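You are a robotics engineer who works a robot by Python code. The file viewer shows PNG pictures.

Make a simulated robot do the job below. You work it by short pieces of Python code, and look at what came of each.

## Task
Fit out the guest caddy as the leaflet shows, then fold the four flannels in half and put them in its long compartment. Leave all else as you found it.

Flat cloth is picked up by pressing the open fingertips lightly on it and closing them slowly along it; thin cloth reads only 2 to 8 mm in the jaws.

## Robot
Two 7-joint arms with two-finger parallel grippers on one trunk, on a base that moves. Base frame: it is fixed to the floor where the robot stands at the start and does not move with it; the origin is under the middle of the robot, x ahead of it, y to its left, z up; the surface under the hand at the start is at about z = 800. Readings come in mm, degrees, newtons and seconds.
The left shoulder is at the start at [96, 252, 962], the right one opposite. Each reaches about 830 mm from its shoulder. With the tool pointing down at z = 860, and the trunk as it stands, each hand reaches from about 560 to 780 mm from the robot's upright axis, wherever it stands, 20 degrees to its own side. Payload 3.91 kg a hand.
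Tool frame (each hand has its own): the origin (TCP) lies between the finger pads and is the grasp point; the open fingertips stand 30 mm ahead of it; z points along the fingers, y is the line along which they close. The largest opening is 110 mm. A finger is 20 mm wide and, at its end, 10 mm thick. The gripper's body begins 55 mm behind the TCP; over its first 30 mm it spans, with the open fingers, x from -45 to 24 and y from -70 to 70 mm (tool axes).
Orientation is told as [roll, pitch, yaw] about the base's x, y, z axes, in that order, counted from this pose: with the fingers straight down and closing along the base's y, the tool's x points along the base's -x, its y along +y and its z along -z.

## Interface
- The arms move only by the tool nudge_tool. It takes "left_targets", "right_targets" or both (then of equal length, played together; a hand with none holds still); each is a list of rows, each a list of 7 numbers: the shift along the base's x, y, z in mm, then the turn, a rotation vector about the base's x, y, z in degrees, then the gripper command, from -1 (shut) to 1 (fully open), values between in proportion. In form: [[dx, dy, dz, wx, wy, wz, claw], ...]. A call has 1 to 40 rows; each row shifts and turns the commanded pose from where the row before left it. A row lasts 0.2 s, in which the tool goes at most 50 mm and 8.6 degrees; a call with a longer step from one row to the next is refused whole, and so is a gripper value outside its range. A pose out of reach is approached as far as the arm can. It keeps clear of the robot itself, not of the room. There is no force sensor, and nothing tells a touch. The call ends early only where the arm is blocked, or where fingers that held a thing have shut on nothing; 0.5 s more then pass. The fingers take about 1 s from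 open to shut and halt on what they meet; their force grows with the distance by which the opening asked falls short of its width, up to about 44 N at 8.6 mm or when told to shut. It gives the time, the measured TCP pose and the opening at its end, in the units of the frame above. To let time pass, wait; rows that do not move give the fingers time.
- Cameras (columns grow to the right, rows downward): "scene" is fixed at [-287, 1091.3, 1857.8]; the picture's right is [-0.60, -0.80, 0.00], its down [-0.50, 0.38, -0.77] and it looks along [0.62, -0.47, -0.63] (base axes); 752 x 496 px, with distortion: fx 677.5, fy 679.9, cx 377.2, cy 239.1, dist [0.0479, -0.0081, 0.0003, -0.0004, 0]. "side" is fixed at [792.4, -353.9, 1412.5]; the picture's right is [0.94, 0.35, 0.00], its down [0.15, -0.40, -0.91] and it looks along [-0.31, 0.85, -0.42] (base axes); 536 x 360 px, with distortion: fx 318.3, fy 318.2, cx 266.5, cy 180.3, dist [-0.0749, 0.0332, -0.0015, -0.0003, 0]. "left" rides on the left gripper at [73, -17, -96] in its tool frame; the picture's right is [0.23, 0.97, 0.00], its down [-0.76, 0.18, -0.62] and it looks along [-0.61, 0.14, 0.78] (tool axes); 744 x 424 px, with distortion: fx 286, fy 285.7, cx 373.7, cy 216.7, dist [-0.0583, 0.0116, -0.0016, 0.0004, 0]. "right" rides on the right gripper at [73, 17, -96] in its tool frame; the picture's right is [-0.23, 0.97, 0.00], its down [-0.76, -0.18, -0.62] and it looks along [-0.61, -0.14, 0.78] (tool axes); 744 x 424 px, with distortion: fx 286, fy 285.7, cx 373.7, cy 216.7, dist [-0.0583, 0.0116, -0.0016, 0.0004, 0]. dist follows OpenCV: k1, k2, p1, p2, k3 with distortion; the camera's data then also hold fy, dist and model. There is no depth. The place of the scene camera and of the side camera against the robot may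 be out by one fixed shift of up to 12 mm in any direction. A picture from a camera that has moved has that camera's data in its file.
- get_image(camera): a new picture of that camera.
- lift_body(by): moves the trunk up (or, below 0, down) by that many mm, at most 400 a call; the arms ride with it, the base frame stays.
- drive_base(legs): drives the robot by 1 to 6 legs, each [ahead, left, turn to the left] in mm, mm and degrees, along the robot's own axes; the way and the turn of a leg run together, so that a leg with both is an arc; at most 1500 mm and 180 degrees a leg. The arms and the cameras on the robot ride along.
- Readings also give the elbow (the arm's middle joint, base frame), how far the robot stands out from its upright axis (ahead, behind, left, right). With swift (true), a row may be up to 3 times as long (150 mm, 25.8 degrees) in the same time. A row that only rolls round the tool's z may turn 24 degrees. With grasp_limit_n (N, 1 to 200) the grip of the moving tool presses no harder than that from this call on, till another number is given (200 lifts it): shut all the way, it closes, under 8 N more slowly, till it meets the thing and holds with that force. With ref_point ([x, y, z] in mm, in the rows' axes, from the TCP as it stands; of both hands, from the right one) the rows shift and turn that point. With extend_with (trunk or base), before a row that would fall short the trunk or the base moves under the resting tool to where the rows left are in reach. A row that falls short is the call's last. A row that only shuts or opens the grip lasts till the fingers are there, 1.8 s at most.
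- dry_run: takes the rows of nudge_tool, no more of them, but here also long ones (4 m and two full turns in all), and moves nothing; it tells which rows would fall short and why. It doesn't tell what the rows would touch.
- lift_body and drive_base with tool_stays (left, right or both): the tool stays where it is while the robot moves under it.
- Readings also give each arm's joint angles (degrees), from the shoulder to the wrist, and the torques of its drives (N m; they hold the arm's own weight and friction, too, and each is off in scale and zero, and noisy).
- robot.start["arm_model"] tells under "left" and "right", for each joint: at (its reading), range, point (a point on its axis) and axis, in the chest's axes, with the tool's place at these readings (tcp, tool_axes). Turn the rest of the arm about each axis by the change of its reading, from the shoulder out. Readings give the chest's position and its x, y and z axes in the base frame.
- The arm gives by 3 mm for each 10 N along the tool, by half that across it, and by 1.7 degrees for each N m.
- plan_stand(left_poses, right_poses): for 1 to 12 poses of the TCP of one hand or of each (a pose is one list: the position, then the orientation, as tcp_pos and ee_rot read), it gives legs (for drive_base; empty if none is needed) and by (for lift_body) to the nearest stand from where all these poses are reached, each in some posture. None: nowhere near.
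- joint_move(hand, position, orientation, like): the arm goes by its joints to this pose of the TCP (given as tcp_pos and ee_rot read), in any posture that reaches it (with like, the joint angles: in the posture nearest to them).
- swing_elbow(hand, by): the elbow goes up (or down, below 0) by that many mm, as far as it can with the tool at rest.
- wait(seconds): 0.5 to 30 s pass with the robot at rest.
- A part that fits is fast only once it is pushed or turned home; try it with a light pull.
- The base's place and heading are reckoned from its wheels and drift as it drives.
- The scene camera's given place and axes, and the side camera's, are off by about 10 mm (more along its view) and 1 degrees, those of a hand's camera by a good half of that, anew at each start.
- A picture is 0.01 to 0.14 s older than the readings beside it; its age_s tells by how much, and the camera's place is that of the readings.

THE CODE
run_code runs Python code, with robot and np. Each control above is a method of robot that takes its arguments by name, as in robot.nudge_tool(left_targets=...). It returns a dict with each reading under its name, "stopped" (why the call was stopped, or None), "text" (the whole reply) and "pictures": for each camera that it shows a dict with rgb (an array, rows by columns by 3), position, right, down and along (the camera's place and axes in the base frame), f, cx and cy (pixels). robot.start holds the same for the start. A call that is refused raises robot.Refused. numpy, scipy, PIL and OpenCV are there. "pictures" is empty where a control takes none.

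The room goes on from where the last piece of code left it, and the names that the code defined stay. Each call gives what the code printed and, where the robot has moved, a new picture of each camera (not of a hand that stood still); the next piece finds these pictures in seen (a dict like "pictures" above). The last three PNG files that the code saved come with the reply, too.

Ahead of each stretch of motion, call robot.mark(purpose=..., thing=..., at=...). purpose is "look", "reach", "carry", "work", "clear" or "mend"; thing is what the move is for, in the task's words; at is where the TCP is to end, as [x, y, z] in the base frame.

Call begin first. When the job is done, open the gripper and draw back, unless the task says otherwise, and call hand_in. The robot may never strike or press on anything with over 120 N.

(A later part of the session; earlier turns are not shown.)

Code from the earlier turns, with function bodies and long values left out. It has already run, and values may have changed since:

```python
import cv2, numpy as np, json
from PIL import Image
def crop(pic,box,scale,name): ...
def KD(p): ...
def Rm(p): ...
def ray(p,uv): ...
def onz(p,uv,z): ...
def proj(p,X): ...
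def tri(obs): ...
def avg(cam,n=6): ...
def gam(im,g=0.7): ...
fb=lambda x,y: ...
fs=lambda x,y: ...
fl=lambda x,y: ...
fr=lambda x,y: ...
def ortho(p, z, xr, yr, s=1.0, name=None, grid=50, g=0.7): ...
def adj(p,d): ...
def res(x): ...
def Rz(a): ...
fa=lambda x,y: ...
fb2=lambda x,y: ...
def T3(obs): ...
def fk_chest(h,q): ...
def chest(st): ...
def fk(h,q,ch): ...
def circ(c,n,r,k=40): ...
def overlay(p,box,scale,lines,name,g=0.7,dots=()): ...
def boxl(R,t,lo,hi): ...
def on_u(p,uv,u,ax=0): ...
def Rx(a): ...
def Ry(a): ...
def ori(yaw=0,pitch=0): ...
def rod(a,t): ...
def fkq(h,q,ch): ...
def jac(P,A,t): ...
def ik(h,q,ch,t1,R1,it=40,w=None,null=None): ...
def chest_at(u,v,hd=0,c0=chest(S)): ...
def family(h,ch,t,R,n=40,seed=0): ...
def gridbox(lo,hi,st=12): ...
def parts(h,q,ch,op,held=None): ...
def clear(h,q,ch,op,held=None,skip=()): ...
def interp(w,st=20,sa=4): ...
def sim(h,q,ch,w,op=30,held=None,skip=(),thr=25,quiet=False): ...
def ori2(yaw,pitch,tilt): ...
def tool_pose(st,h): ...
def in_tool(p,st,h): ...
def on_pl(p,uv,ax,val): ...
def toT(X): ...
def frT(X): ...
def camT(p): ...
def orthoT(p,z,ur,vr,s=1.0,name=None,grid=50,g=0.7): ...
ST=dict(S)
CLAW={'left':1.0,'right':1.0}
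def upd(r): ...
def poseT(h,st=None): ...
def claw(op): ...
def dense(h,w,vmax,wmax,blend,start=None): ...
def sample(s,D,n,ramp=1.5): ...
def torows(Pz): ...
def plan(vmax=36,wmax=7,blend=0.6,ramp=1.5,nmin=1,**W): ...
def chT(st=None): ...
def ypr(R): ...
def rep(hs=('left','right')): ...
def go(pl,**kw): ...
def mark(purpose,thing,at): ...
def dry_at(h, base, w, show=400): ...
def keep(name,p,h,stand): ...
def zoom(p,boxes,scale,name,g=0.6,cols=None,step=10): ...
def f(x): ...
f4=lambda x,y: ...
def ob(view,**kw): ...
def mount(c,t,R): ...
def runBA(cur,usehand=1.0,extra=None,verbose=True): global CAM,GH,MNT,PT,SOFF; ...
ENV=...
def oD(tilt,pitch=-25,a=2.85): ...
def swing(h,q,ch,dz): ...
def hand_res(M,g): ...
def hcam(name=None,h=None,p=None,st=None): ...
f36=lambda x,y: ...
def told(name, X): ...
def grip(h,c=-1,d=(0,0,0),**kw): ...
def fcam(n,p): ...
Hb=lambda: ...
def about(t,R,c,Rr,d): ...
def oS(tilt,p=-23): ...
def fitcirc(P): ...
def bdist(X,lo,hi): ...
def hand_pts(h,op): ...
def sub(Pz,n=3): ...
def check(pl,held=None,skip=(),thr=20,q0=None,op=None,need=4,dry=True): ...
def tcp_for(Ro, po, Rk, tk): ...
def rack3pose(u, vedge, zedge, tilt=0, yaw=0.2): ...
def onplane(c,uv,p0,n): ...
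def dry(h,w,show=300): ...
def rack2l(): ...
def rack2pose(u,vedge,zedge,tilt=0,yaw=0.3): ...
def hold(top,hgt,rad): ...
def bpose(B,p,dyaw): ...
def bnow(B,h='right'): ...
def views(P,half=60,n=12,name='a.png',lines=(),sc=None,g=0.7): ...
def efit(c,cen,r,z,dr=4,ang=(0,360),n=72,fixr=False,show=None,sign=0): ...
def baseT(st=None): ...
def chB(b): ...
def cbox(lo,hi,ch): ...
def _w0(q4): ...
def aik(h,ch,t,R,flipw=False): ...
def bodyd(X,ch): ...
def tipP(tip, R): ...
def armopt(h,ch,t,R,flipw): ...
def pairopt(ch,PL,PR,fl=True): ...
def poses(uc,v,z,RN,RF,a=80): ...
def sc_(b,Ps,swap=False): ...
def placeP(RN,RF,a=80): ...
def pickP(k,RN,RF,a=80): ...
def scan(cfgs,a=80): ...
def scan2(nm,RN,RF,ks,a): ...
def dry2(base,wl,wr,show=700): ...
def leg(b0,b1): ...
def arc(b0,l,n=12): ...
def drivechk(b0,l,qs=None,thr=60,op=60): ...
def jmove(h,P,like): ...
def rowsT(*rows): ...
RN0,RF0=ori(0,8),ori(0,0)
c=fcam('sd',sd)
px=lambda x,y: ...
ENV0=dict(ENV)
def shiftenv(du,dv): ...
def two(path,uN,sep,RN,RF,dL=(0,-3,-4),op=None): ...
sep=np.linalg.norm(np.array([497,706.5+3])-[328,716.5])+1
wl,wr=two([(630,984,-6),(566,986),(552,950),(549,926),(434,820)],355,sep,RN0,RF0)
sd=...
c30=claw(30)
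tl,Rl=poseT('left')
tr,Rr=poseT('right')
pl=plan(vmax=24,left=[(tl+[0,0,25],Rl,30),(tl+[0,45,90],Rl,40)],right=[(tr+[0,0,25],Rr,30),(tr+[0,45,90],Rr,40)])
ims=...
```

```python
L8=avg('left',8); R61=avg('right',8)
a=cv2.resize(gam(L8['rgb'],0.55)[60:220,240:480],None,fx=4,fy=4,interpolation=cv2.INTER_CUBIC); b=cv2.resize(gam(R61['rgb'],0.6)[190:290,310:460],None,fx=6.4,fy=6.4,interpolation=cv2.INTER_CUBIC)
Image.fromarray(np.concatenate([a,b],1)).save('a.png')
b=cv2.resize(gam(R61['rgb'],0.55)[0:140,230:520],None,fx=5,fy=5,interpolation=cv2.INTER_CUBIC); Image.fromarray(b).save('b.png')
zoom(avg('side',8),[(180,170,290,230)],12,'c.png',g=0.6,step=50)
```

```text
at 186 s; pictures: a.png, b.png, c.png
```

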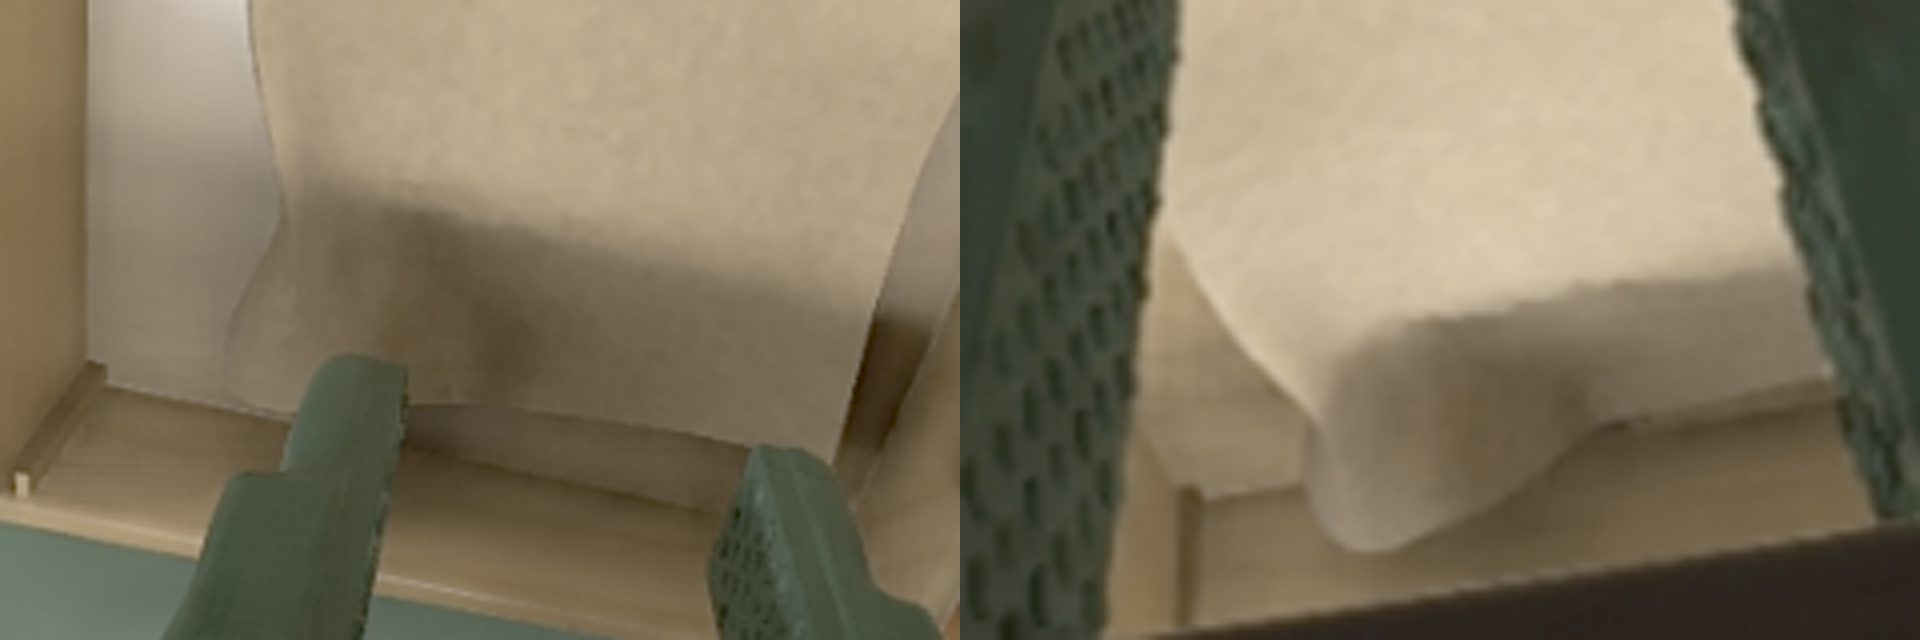

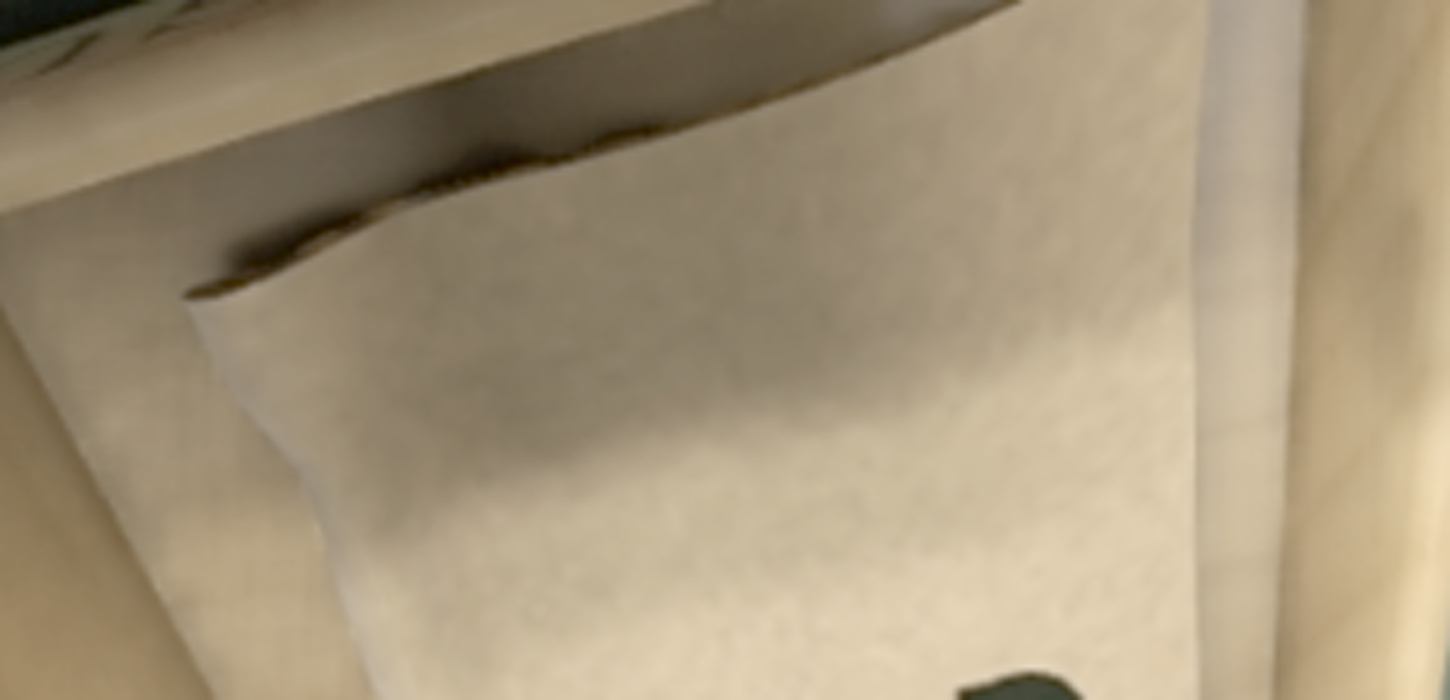

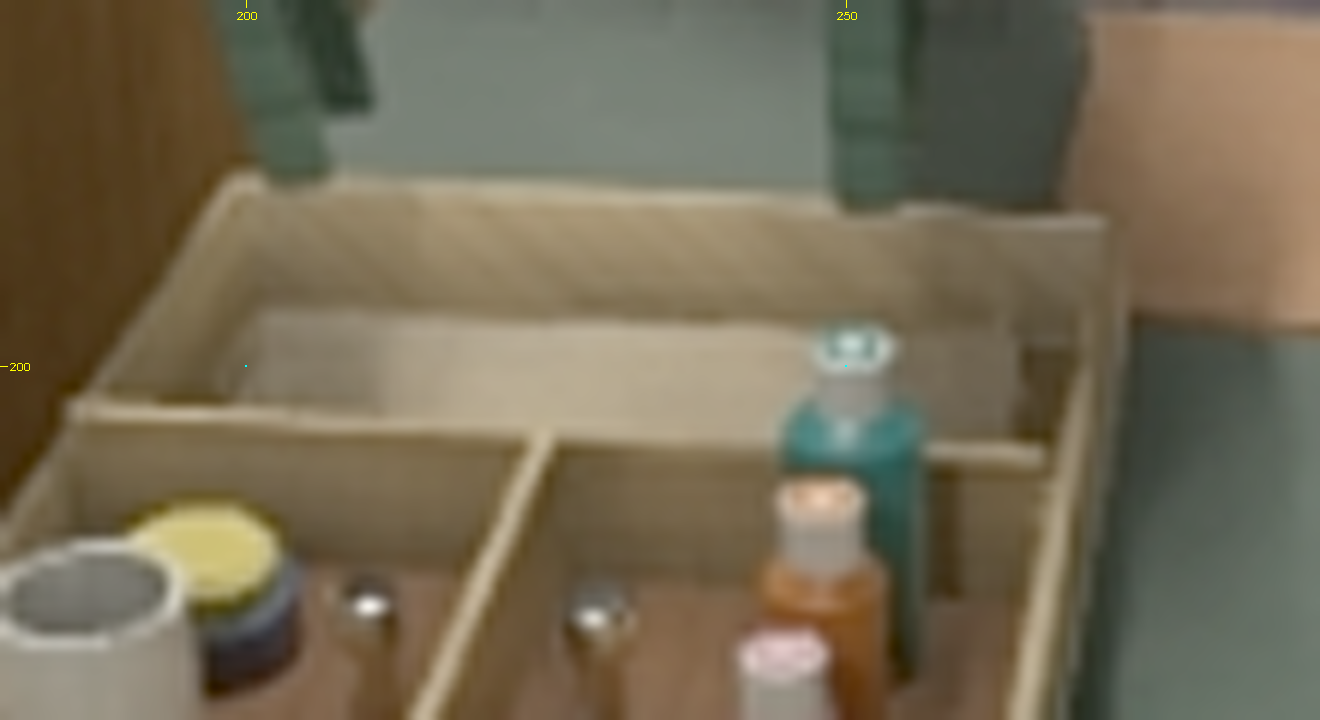

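```python
b0=baseT(); b1=(b0[0],b0[1]+262,b0[2]); l=leg(b0,b1); drivechk(b0,l,thr=80,op=40)
mark('reach','white flannel',tipP((324,978,804),RN0))
r=upd(robot.drive_base(legs=[l])); print(baseT(),r['stopped']); rep()
wl=[(tipP((495,974,872),RF0),RF0,44)]; wr=[(tipP((325,978,876),RN0),RN0,44)]
pl=plan(vmax=36,left=wl,right=wr)
if not r['stopped'] and check(pl,thr=25,need=8):
    r=go(pl)
    keep('L9',avg('left',4),'left',4); keep('R62',avg('right',4),'right',4)
    ims=[ortho(hcam(k),z,(250,620),(790,1170),2.2,None,20,g=0.7) for k,z in (('L9',800.5),('R62',806.5))]
    Image.fromarray(np.concatenate(ims,1)).save('a.png')
```

```text
leg [-96.8 243.5   0. ] {'left/finger/cadF': 65, 'left/finger/cadL': 52, 'left/finger/longIn': 67, 'left/finger/teal': 78, 'left/body/shelf': 77, 'left/neck/shelf': 48, 'left/neck/leaf1': 60, 'left/drum/shelf': 34, 'left/drum/leaf1': 39, 'left/fore/shelf': 23, 'left/fore/leaf1': 30, 'right/finger/cadN': 74, 'right/finger/cadL': 53, 'right/finger/longIn': 70, 'legs/tleg': 61}
[-20.70759654 962.61475443 -21.57109991] None
left [526.4 742.  937.5] [ 0.1  0.  -0.4] w 40.6 q [117.0, 4.0, -82.0, 63.0, 85.0, -96.0, 80.0] elb [ 448. 1039. 1099.] tq [20.57, -0.8, 6.94, 0.93, 0.11, -0.02, -0.14]
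right [352.3 745.9 940.8] [-0.1 -8.2  0.1] w 38.9 q [117.0, 28.0, -83.0, 120.0, -97.0, 93.0, -110.0] elb [ 193.  469. 1096.] tq [14.85, -0.66, 4.99, -0.13, -0.09, -0.08, 0.03]
t 189.2 chest [  31.6  942.8 1116.2] stopped: None
left 9 rows; q [110.  46. -81. 113.  85. -94.  88.] err0 elbz [1098, 1086, 1075, 1071, 1071] {}
right 9 rows; q [ 114.  -11.  -89.  105. -102.   94.  -86.] err0 elbz [1096, 1091, 1084, 1079, 1079] {}
dry: every row is in reach | clear
left miss [-0.6 -0.3 -0. ] 0.28
right miss [-0.  -0.3  0. ] 0.2
left [494.4 973.7 902. ] [-0.2  0.2  0. ] w 43.6 q [110.0, 46.0, -81.0, 113.0, 85.0, -94.0, 88.0] elb [ 454. 1279. 1070.] tq [16.05, -0.13, 7.89, 0.56, 0.18, -0.09, -0.07]
right [320.8 977.7 907.1] [ 0.2 -8.  -0.1] w 44.9 q [114.0, -11.0, -89.0, 105.0, -102.0, 94.0, -86.0] elb [ 285.  669. 1078.] tq [12.59, -1.5, 5.3, 0.57, -0.14, -0.13, -0.01]
t 191.5 chest [  31.3  942.5 1116.8] stopped: None
at 192 s; pictures: scene, right, left, side, a.png
```

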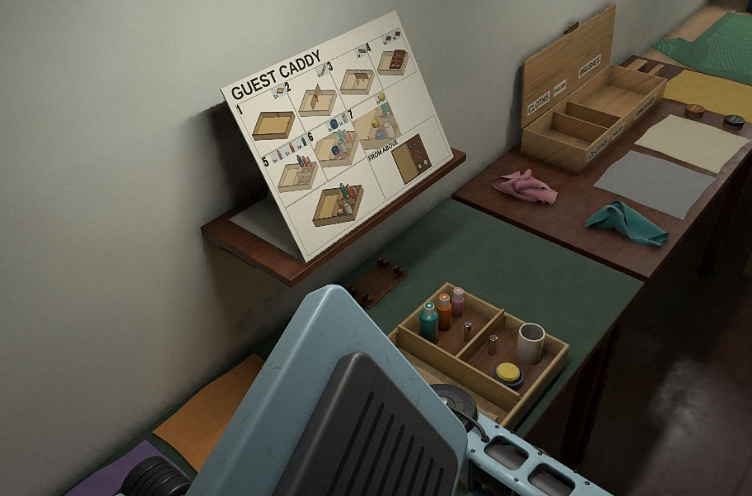

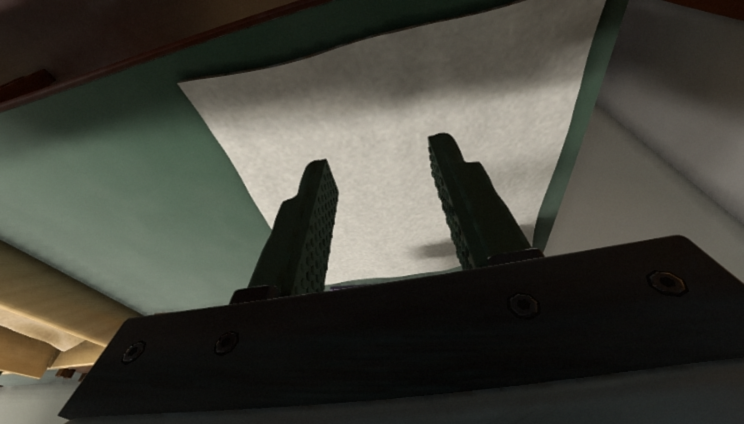

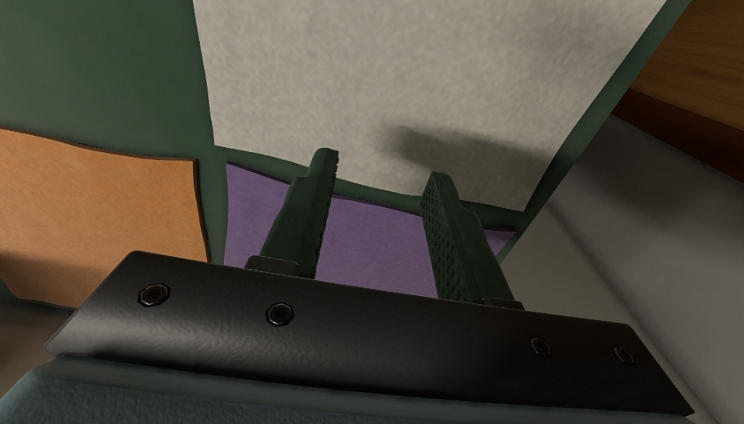

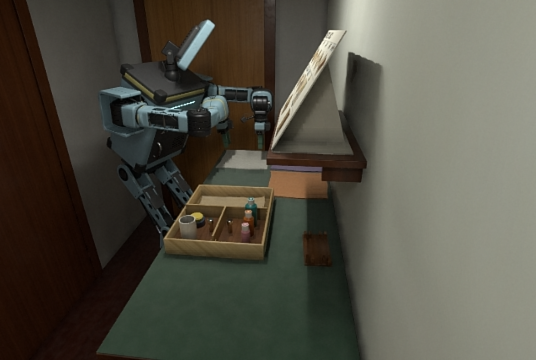

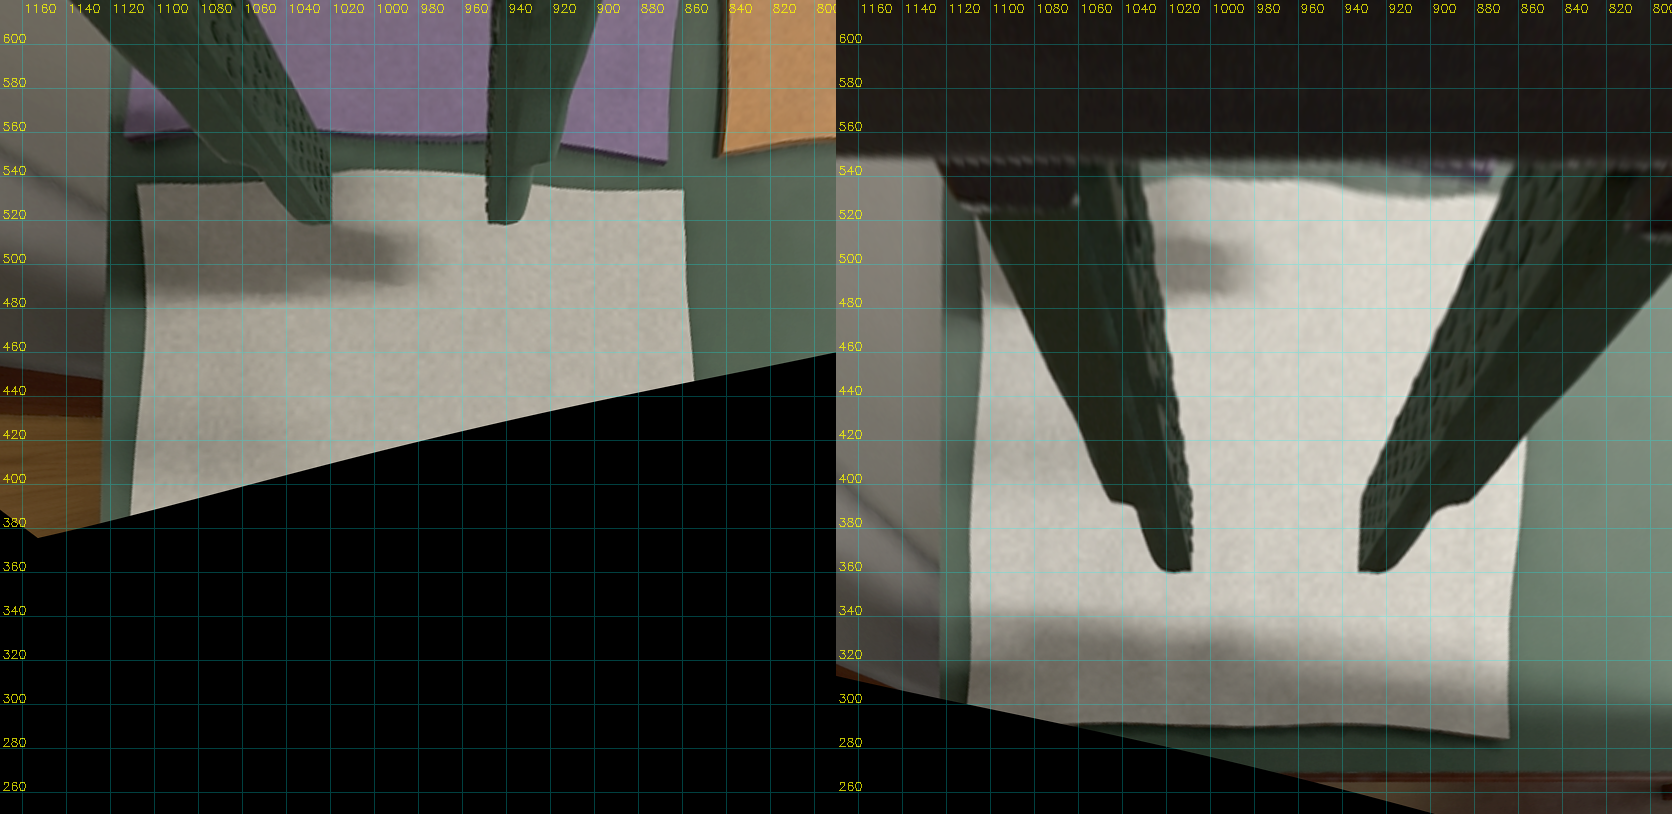

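```python
def press(pn,pf,RN,RF,zn,zf,op=44):
    wl=[(tipP((*pf,zf+32),RF),RF,op),(tipP((*pf,zf+11),RF),RF,op)]; wr=[(tipP((*pn,zn+32),RN),RN,op),(tipP((*pn,zn+11),RN),RN,op)]
    pl=plan(vmax=17,left=wl,right=wr)
    for h,p,R,z in (('left',pf,RF,zf),('right',pn,RN,zn)):
        pl[h]=pl[h][:-1]+[(tipP((*p,z+dz),R),R,claw(op)) for dz in (8.5,3.5,0)]
    return pl
def pinch():
    rows=[[0,0,-0.12,0,0,0,claw(o)] for o in (39,34,29,24,19,14)]+[[0,0,0,0,0,0,-1.]]
    r=upd(robot.nudge_tool(left_targets=rows,right_targets=rows)); CLAW['left']=CLAW['right']=-1.; rep(); return r
RN,RF=ori(-1.5,8),ori(-1.5,0); pn,pf=(330,986.5),(497,982)
pl=press(pn,pf,RN,RF,803.0,798.6)
if check(pl,skip=(('finger','table'),),thr=25):
    r=go(pl); ms=[poseT(h)[0][2]-pl[h][-1][0][2] for h in ('left','right')]; print(ms)
    if min(ms)>1.3 and max(ms)<6:
        mark('work','white flannel',poseT('right')[0]); pinch()
```

```text
left 8 rows; q [103.  46. -85. 111.  77. -87.  85.] err0 elbz [1070, 1057, 1043, 1039] {}
right 8 rows; q [ 108.  -12.  -97.  100. -110.   88.  -86.] err0 elbz [1078, 1062, 1045, 1041] {}
dry: every row is in reach | clear
left miss [ 0.4 -0.2  2. ] 0.28
right miss [0.  0.3 1.5] 0.46
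left [497.4 981.8 830.6] [ 0.2 -0.2 -1.5] w 43.6 q [102.0, 46.0, -84.0, 111.0, 77.0, -88.0, 85.0] elb [ 446. 1285. 1038.] tq [13.26, 0.5, 6.33, 1.28, 0.2, 0.08, -0.11]
right [325.9 986.9 835.6] [-0.1 -8.4 -1.3] w 43.6 q [108.0, -12.0, -97.0, 101.0, -110.0, 88.0, -86.0] elb [ 282.  680. 1044.] tq [11.81, -3.17, 4.01, 1.17, -0.05, -0.12, 0.03]
t 193.7 chest [  30.8  942.6 1116.9] stopped: None
[np.float64(1.9999999999998863), np.float64(1.500226928152074)]
left [497.2 981.  830.4] [ 0.1 -0.2 -1.6] w 4.9 q [104.0, 46.0, -86.0, 111.0, 77.0, -88.0, 85.0] elb [ 448. 1285. 1041.] tq [13.46, 1.99, 5.99, 1.01, -0.01, -0.37, -0.14]
right [325.9 987.5 835.8] [-0.1 -8.  -1.4] w 6.8 q [108.0, -13.0, -97.0, 100.0, -109.0, 88.0, -86.0] elb [ 282.  681. 1043.] tq [11.66, -3.07, 3.82, 1.18, 0.12, 0.02, 0.03]
t 201.5 chest [  31.3  942.3 1116. ] stopped: None
at 202 s; pictures: scene, right, left, side
```

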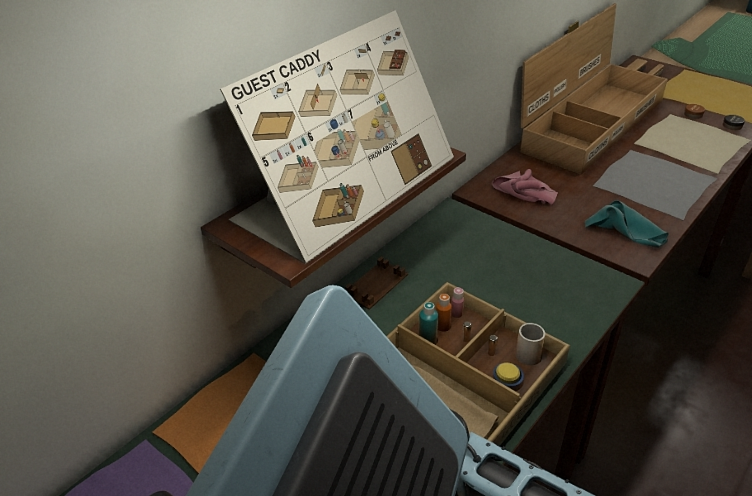

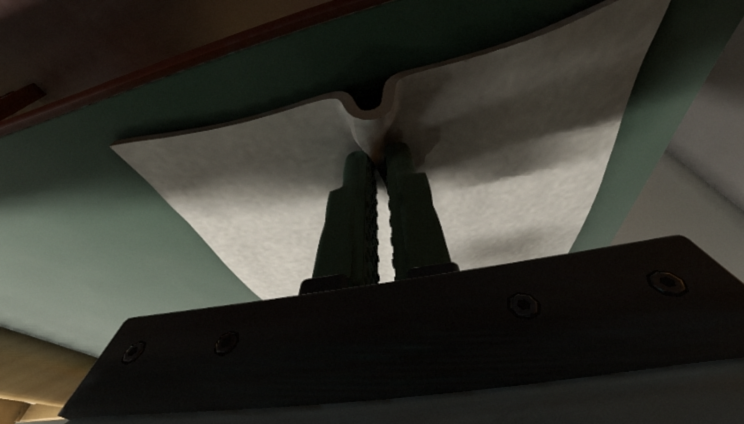

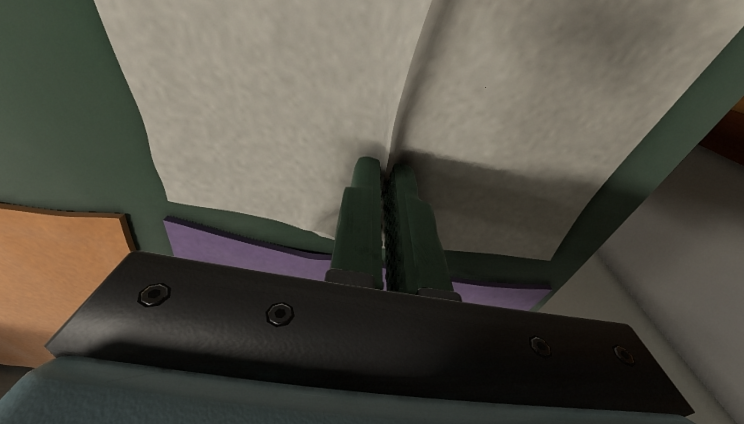

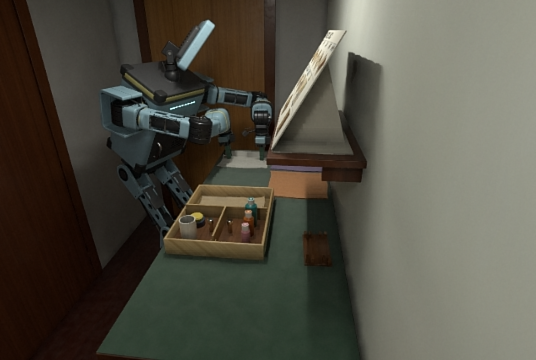

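```python
def liftplan(pn,pf,RN,RF,RN1,RF1,dn=(6,-10),z=948,dL=(0,-3,-4)):
    sep=np.linalg.norm(np.array(pf)-np.array(dL[:2])-pn)+0.5
    n1=np.array([pn[0]+dn[0],pn[1]+dn[1],z])
    wl=[(tipP((*pf,882),RF),RF),(tipP(n1+[sep,0,0]+dL,RF1),RF1)]; wr=[(tipP((*pn,886),RN),RN),(tipP(n1,RN1),RN1)]
    return plan(vmax=18,left=wl,right=wr),sep
pl,sep=liftplan(pn,pf,RN,RF,RN0,RF0); print(sep)
if check(pl,skip=(('finger','table'),),thr=25):
    mark('work','white flannel',pl['right'][-1][0]); r=go(pl)
    if min(ST['left_width'],ST['right_width'])>2.5 and not r['stopped']:
        b0=baseT(); b1=(-20,696,-21.6); l=leg(b0,b1); drivechk(b0,l,thr=60,op=6)
        mark('carry','white flannel',tipP((355,434,828),RN0))
        r=upd(robot.drive_base(legs=[l])); print(baseT(),r['stopped']); rep()
        keep('L10',avg('left',2),'left',5); keep('R63',avg('right',2),'right',5)
        ims=[ortho(hcam(k),z,(270,610),(340,600),2.2,None,20,g=0.7) for k,z in (('L10',851),('R63',855),('R63',870))]
        Image.fromarray(np.concatenate(ims,1)).save('a.png')
        sd=avg('side',3); zoom(sd,[(160,110,340,260)],7,'b.png',g=0.6,step=50)
```

```text
167.50673639108095
left 10 rows; q [ 117.   45.  -77.  110.   93. -101.   87.] err0 elbz [1040, 1057, 1079, 1101, 1104] {}
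right 10 rows; q [120. -12. -80. 102. -95.  99. -89.] err0 elbz [1042, 1062, 1088, 1113, 1116] {}
dry: every row is in reach | clear
left miss [ 0.6  1.  -1.2] 0.45
right miss [-0.2 -0.8 -1.4] 0.36
left [504.1 974.5 972.8] [ 0.2 -0.3 -0.3] w 4.9 q [117.0, 45.0, -77.0, 110.0, 92.0, -101.0, 87.0] elb [ 459. 1274. 1103.] tq [15.71, 0.45, 8.24, 0.12, 0.03, -0.01, -0.11]
right [331.6 975.7 977.7] [-0.2 -8.  -0.3] w 5.5 q [123.0, -11.0, -83.0, 102.0, -93.0, 96.0, -88.0] elb [ 285.  670. 1133.] tq [12.87, 0.9, 5.2, -0.49, -0.14, -0.05, -0.02]
t 203.9 chest [  31.4  942.7 1116.2] stopped: None
leg [  98.9 -247.8   -0. ] {'legs/tleg': 53}
[-17.23811017 691.13473184 -22.07109991] None
left [502.5 701.  972.3] [ 0.2  0.  -0.5] w 4.9 q [117.0, 45.0, -77.0, 110.0, 92.0, -101.0, 87.0] elb [ 460. 1000. 1102.] tq [15.66, -0.12, 8.08, 0.25, 0.07, 0.03, -0.13]
right [330.6 703.4 977. ] [-0.2 -8.  -0.8] w 5.5 q [123.0, -11.0, -83.0, 102.0, -93.0, 96.0, -88.0] elb [ 282.  398. 1133.] tq [13.48, -0.16, 5.36, -0.92, -0.09, 0.03, 0.02]
t 207.2 chest [  29.9  672.9 1116.4] stopped: None
at 210 s; pictures: scene, right, left, side, a.png, b.png
```

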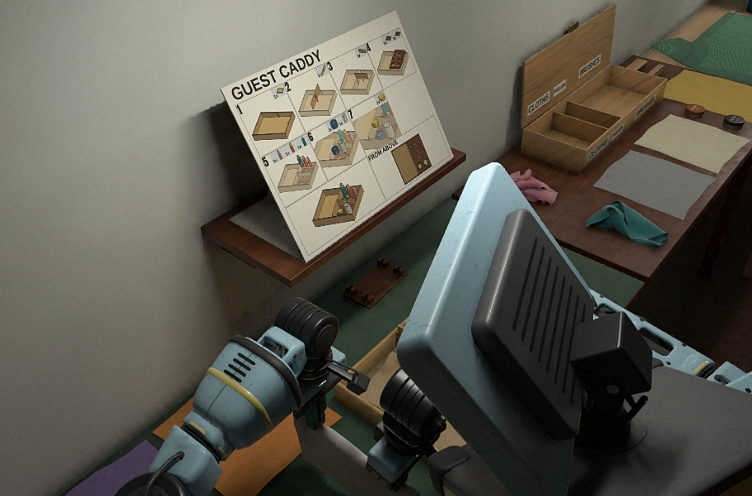

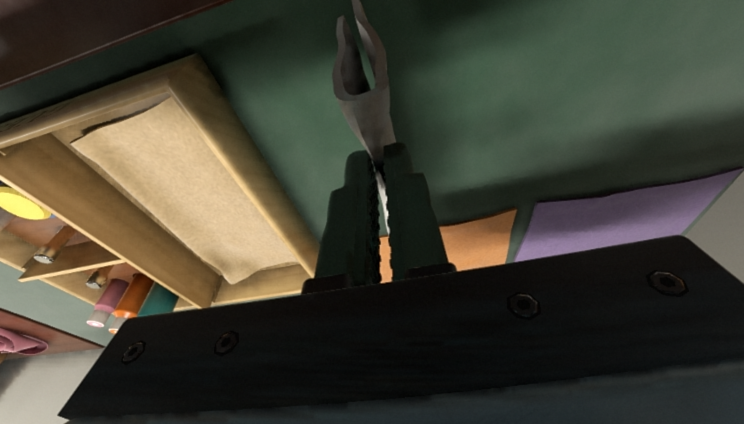

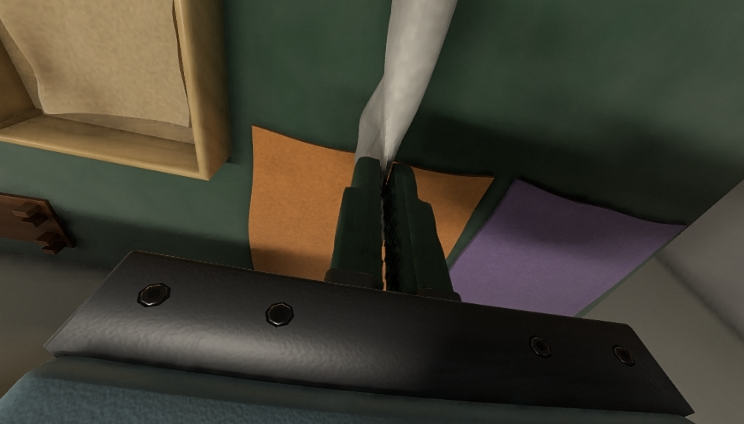

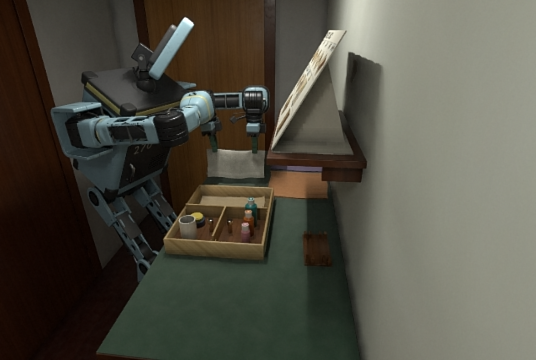

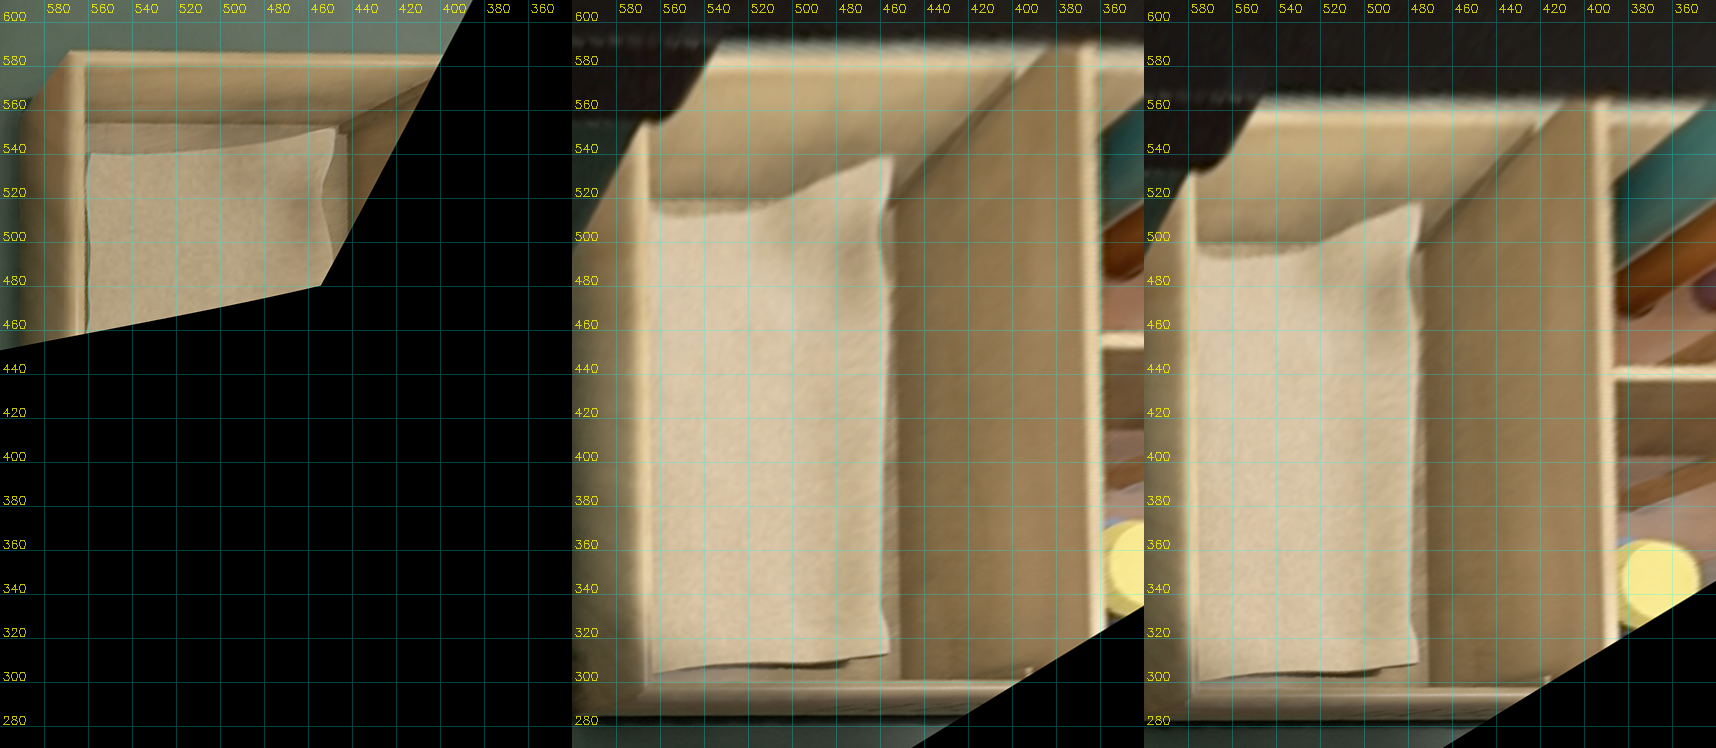

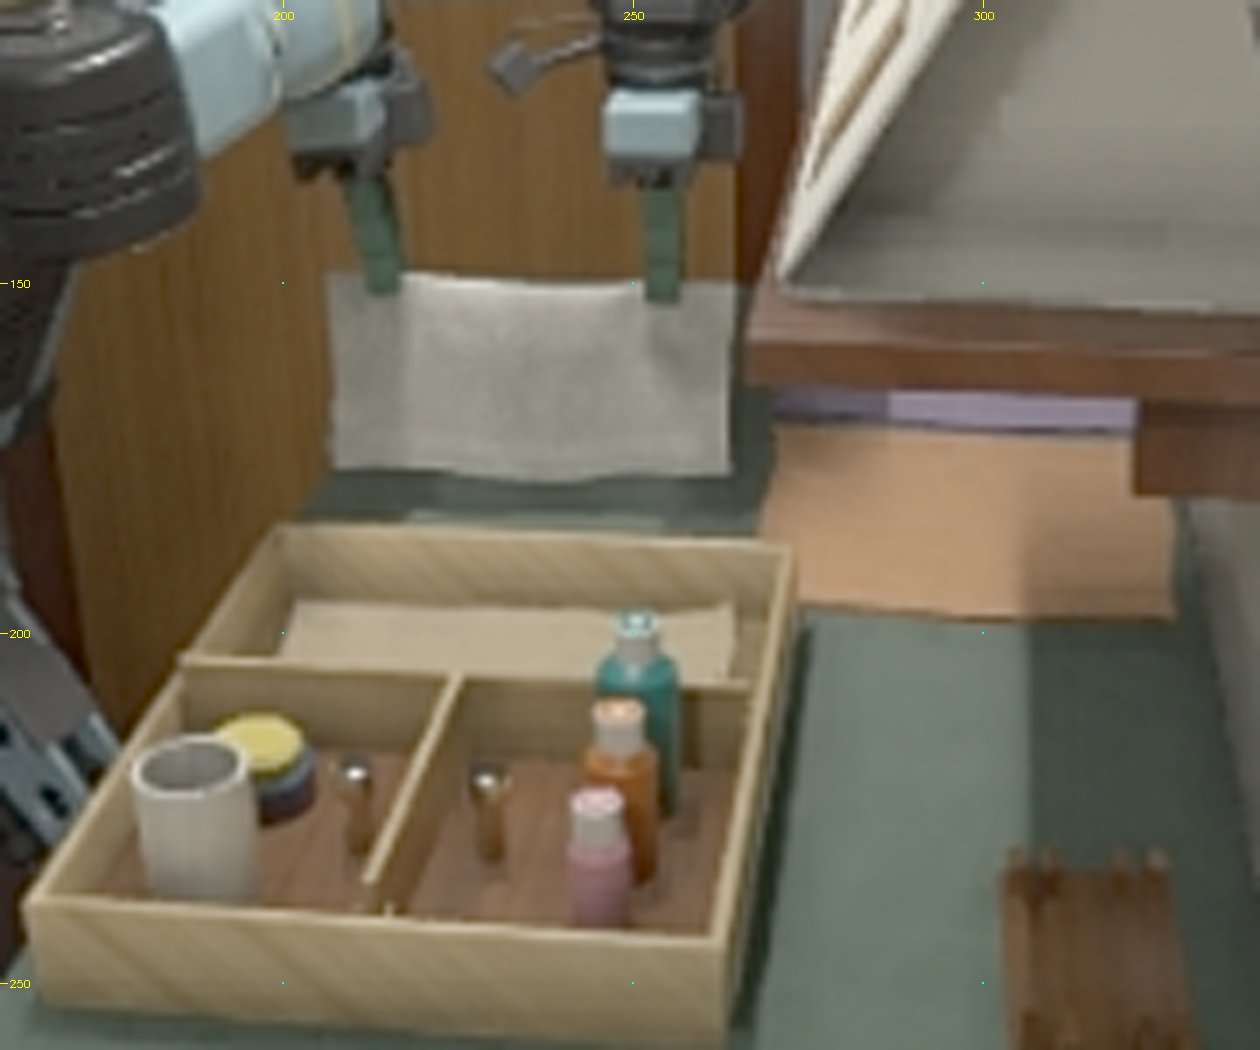

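```python
wl,wr=two([(630,985,-6),(564,987),(549,956),(545,934),(430,830)],356,sep,RN0,RF0,dL=(0,-3,-3.5))
pl=plan(vmax=17,left=wl,right=wr,blend=0.5)
if check(pl,skip=(),thr=25,need=6):
    mark('carry','white flannel',wr[-1][0]); r=go(pl)
```

```text
left 23 rows; q [111.  -6. -86.  47.  81. -88.  75.] err0 elbz [1102, 1111, 1125, 1130, 1114, 1096, 1081, 1068, 1062] {'finger/table': (23, 23.0), 'finger/longIn': (20, 23.0), 'body/teal': (7, 23.0), 'body/tealcap': (10, 23.0), 'fore/shelf': (24, 12.3)}
right 23 rows; q [ 109.   34.  -89.  119. -107.   86. -118.] err0 elbz [1132, 1139, 1146, 1142, 1119, 1096, 1077, 1061, 1055] {'finger/longIn': (22, 23.0)}
dry: every row is in reach | clear
left miss [-0.6  0.3  0. ] 0.19
right miss [-0.4 -0.5  0.4] 0.23
left [522.9 427.3 856.5] [-0.1 -0.1  0.1] w 4.9 q [112.0, -6.0, -88.0, 48.0, 83.0, -87.0, 76.0] elb [ 420.  718. 1065.] tq [20.66, -0.88, 5.81, 1.04, 0.02, 0.06, -0.06]
right [351.4 429.5 861.5] [ 0.1 -8.2  0. ] w 5.5 q [109.0, 35.0, -88.0, 119.0, -107.0, 86.0, -118.0] elb [ 154.  172. 1053.] tq [14.88, -0.7, 4.76, 1.52, -0.08, 0.09, 0.04]
t 215.1 chest [  30.   672.  1115.5] stopped: None
at 215 s; pictures: scene, right, left, side
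```

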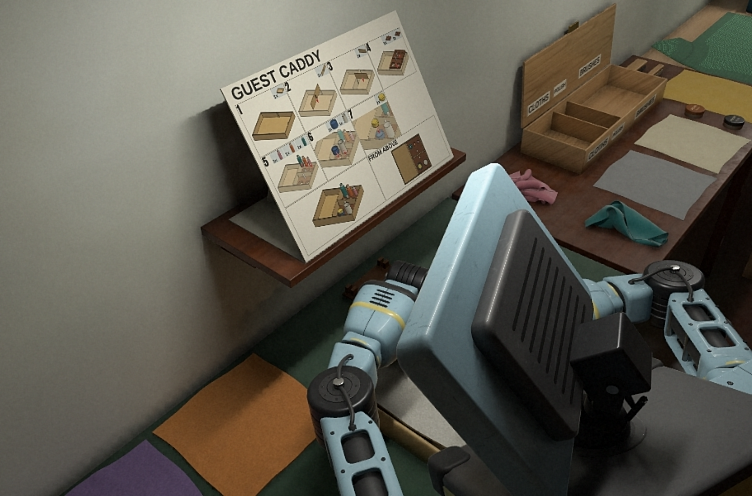

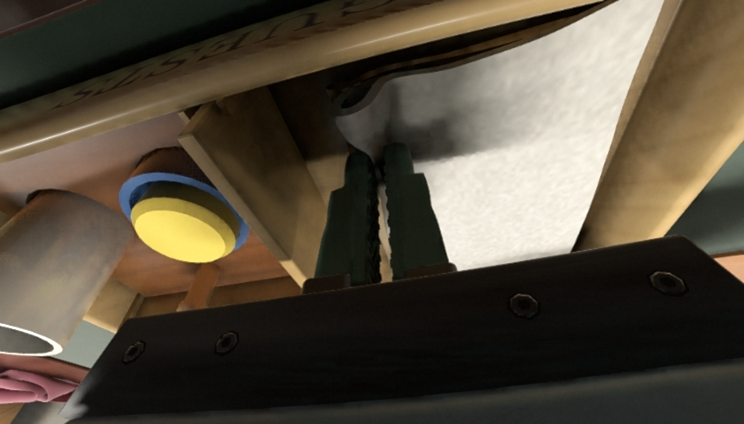

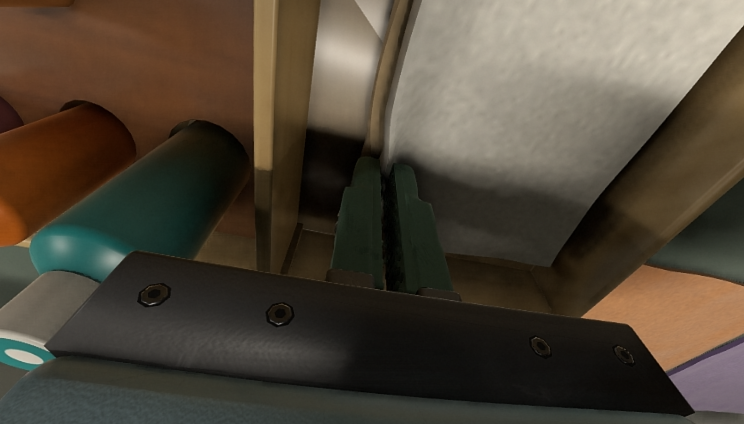

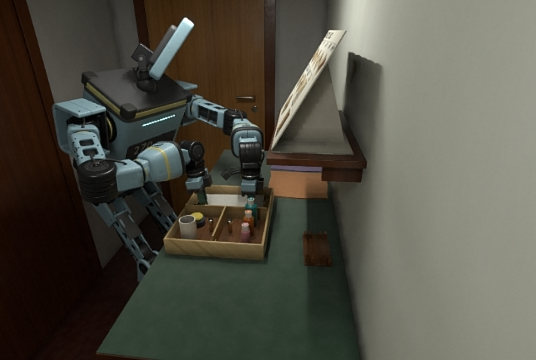

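```python
def release(op=26,RN=None,RF=None,dv=50,dz=85,op2=44):
    c_=claw(op)
    r=upd(robot.nudge_tool(left_targets=rowsT((0,0,0,c_)),right_targets=rowsT((0,0,0,c_)))); CLAW['left']=CLAW['right']=c_; rep()
    tl,Rl=poseT('left'); tr,Rr=poseT('right')
    RN=Rr if RN is None else RN; RF=Rl if RF is None else RF
    tipl=tl+30*Rl[:,2]; tipr=tr+30*Rr[:,2]
    return plan(vmax=24,left=[(tl+[0,1,25],Rl,op),(tipP(tipl+[0,dv,dz],RF),RF,op2)],right=[(tr+[0,1,25],Rr,op),(tipP(tipr+[0,dv,dz],RN),RN,op2)])
mark('clear','white flannel',poseT('right')[0]+[0,50,85])
pl=release(RN=ori(0,12),RF=ori(0,4))
if check(pl,thr=20,need=4):
    r=go(pl)
    keep('L11',avg('left',3),'left',5); keep('R64',avg('right',3),'right',5)
    ims=[ortho(hcam(k),z,(280,610),(370,600),3,None,20,g=0.8) for k,z in (('L11',824),('R64',828))]
    Image.fromarray(np.concatenate(ims,1)).save('a.png')
```

```text
left [522.8 427.2 856.6] [-0.1 -0.1  0.1] w 25.9 q [112.0, -6.0, -88.0, 48.0, 83.0, -87.0, 76.0] elb [ 420.  718. 1065.] tq [20.34, -0.94, 6.04, 0.95, 0.06, -0.07, -0.14]
right [351.4 429.4 861.5] [ 0.1 -8.2  0. ] w 25.5 q [109.0, 35.0, -88.0, 119.0, -107.0, 86.0, -118.0] elb [ 154.  172. 1053.] tq [14.88, -0.81, 4.95, 1.3, -0.09, -0.13, 0.03]
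t 216.0 chest [  29.9  671.8 1115.5] stopped: None
left 6 rows; q [119.   7. -85.  70.  84. -94.  85.] err0 elbz [1065, 1087, 1108, 1108] {'finger/longIn': (7, 0.0), 'body/teal': (7, 0.0), 'body/tealcap': (10, 0.0)}
right 6 rows; q [ 117.   27.  -82.  122. -100.   93. -109.] err0 elbz [1052, 1075, 1096, 1096] {'finger/longIn': (9, 0.0)}
dry: every row is in reach | clear
left miss [ 0.5 -0.3 -0.3] 0.23
right miss [ 0.3  1.  -0.2] 0.53
left [521.3 476.9 941.9] [ 0.1 -3.8  0. ] w 45.0 q [118.0, 6.0, -84.0, 70.0, 83.0, -95.0, 85.0] elb [ 453.  779. 1105.] tq [19.26, -0.84, 7.23, 0.4, 0.06, -0.04, -0.14]
right [349.7 480.5 948. ] [  0.1 -11.5   0.1] w 42.4 q [117.0, 27.0, -83.0, 122.0, -99.0, 93.0, -109.0] elb [ 190.  199. 1099.] tq [14.69, -1.06, 5.21, -0.36, -0.2, -0.13, 0.02]
t 217.9 chest [  29.8  672.1 1116.3] stopped: None
at 218 s; pictures: scene, right, left, side, a.png
```

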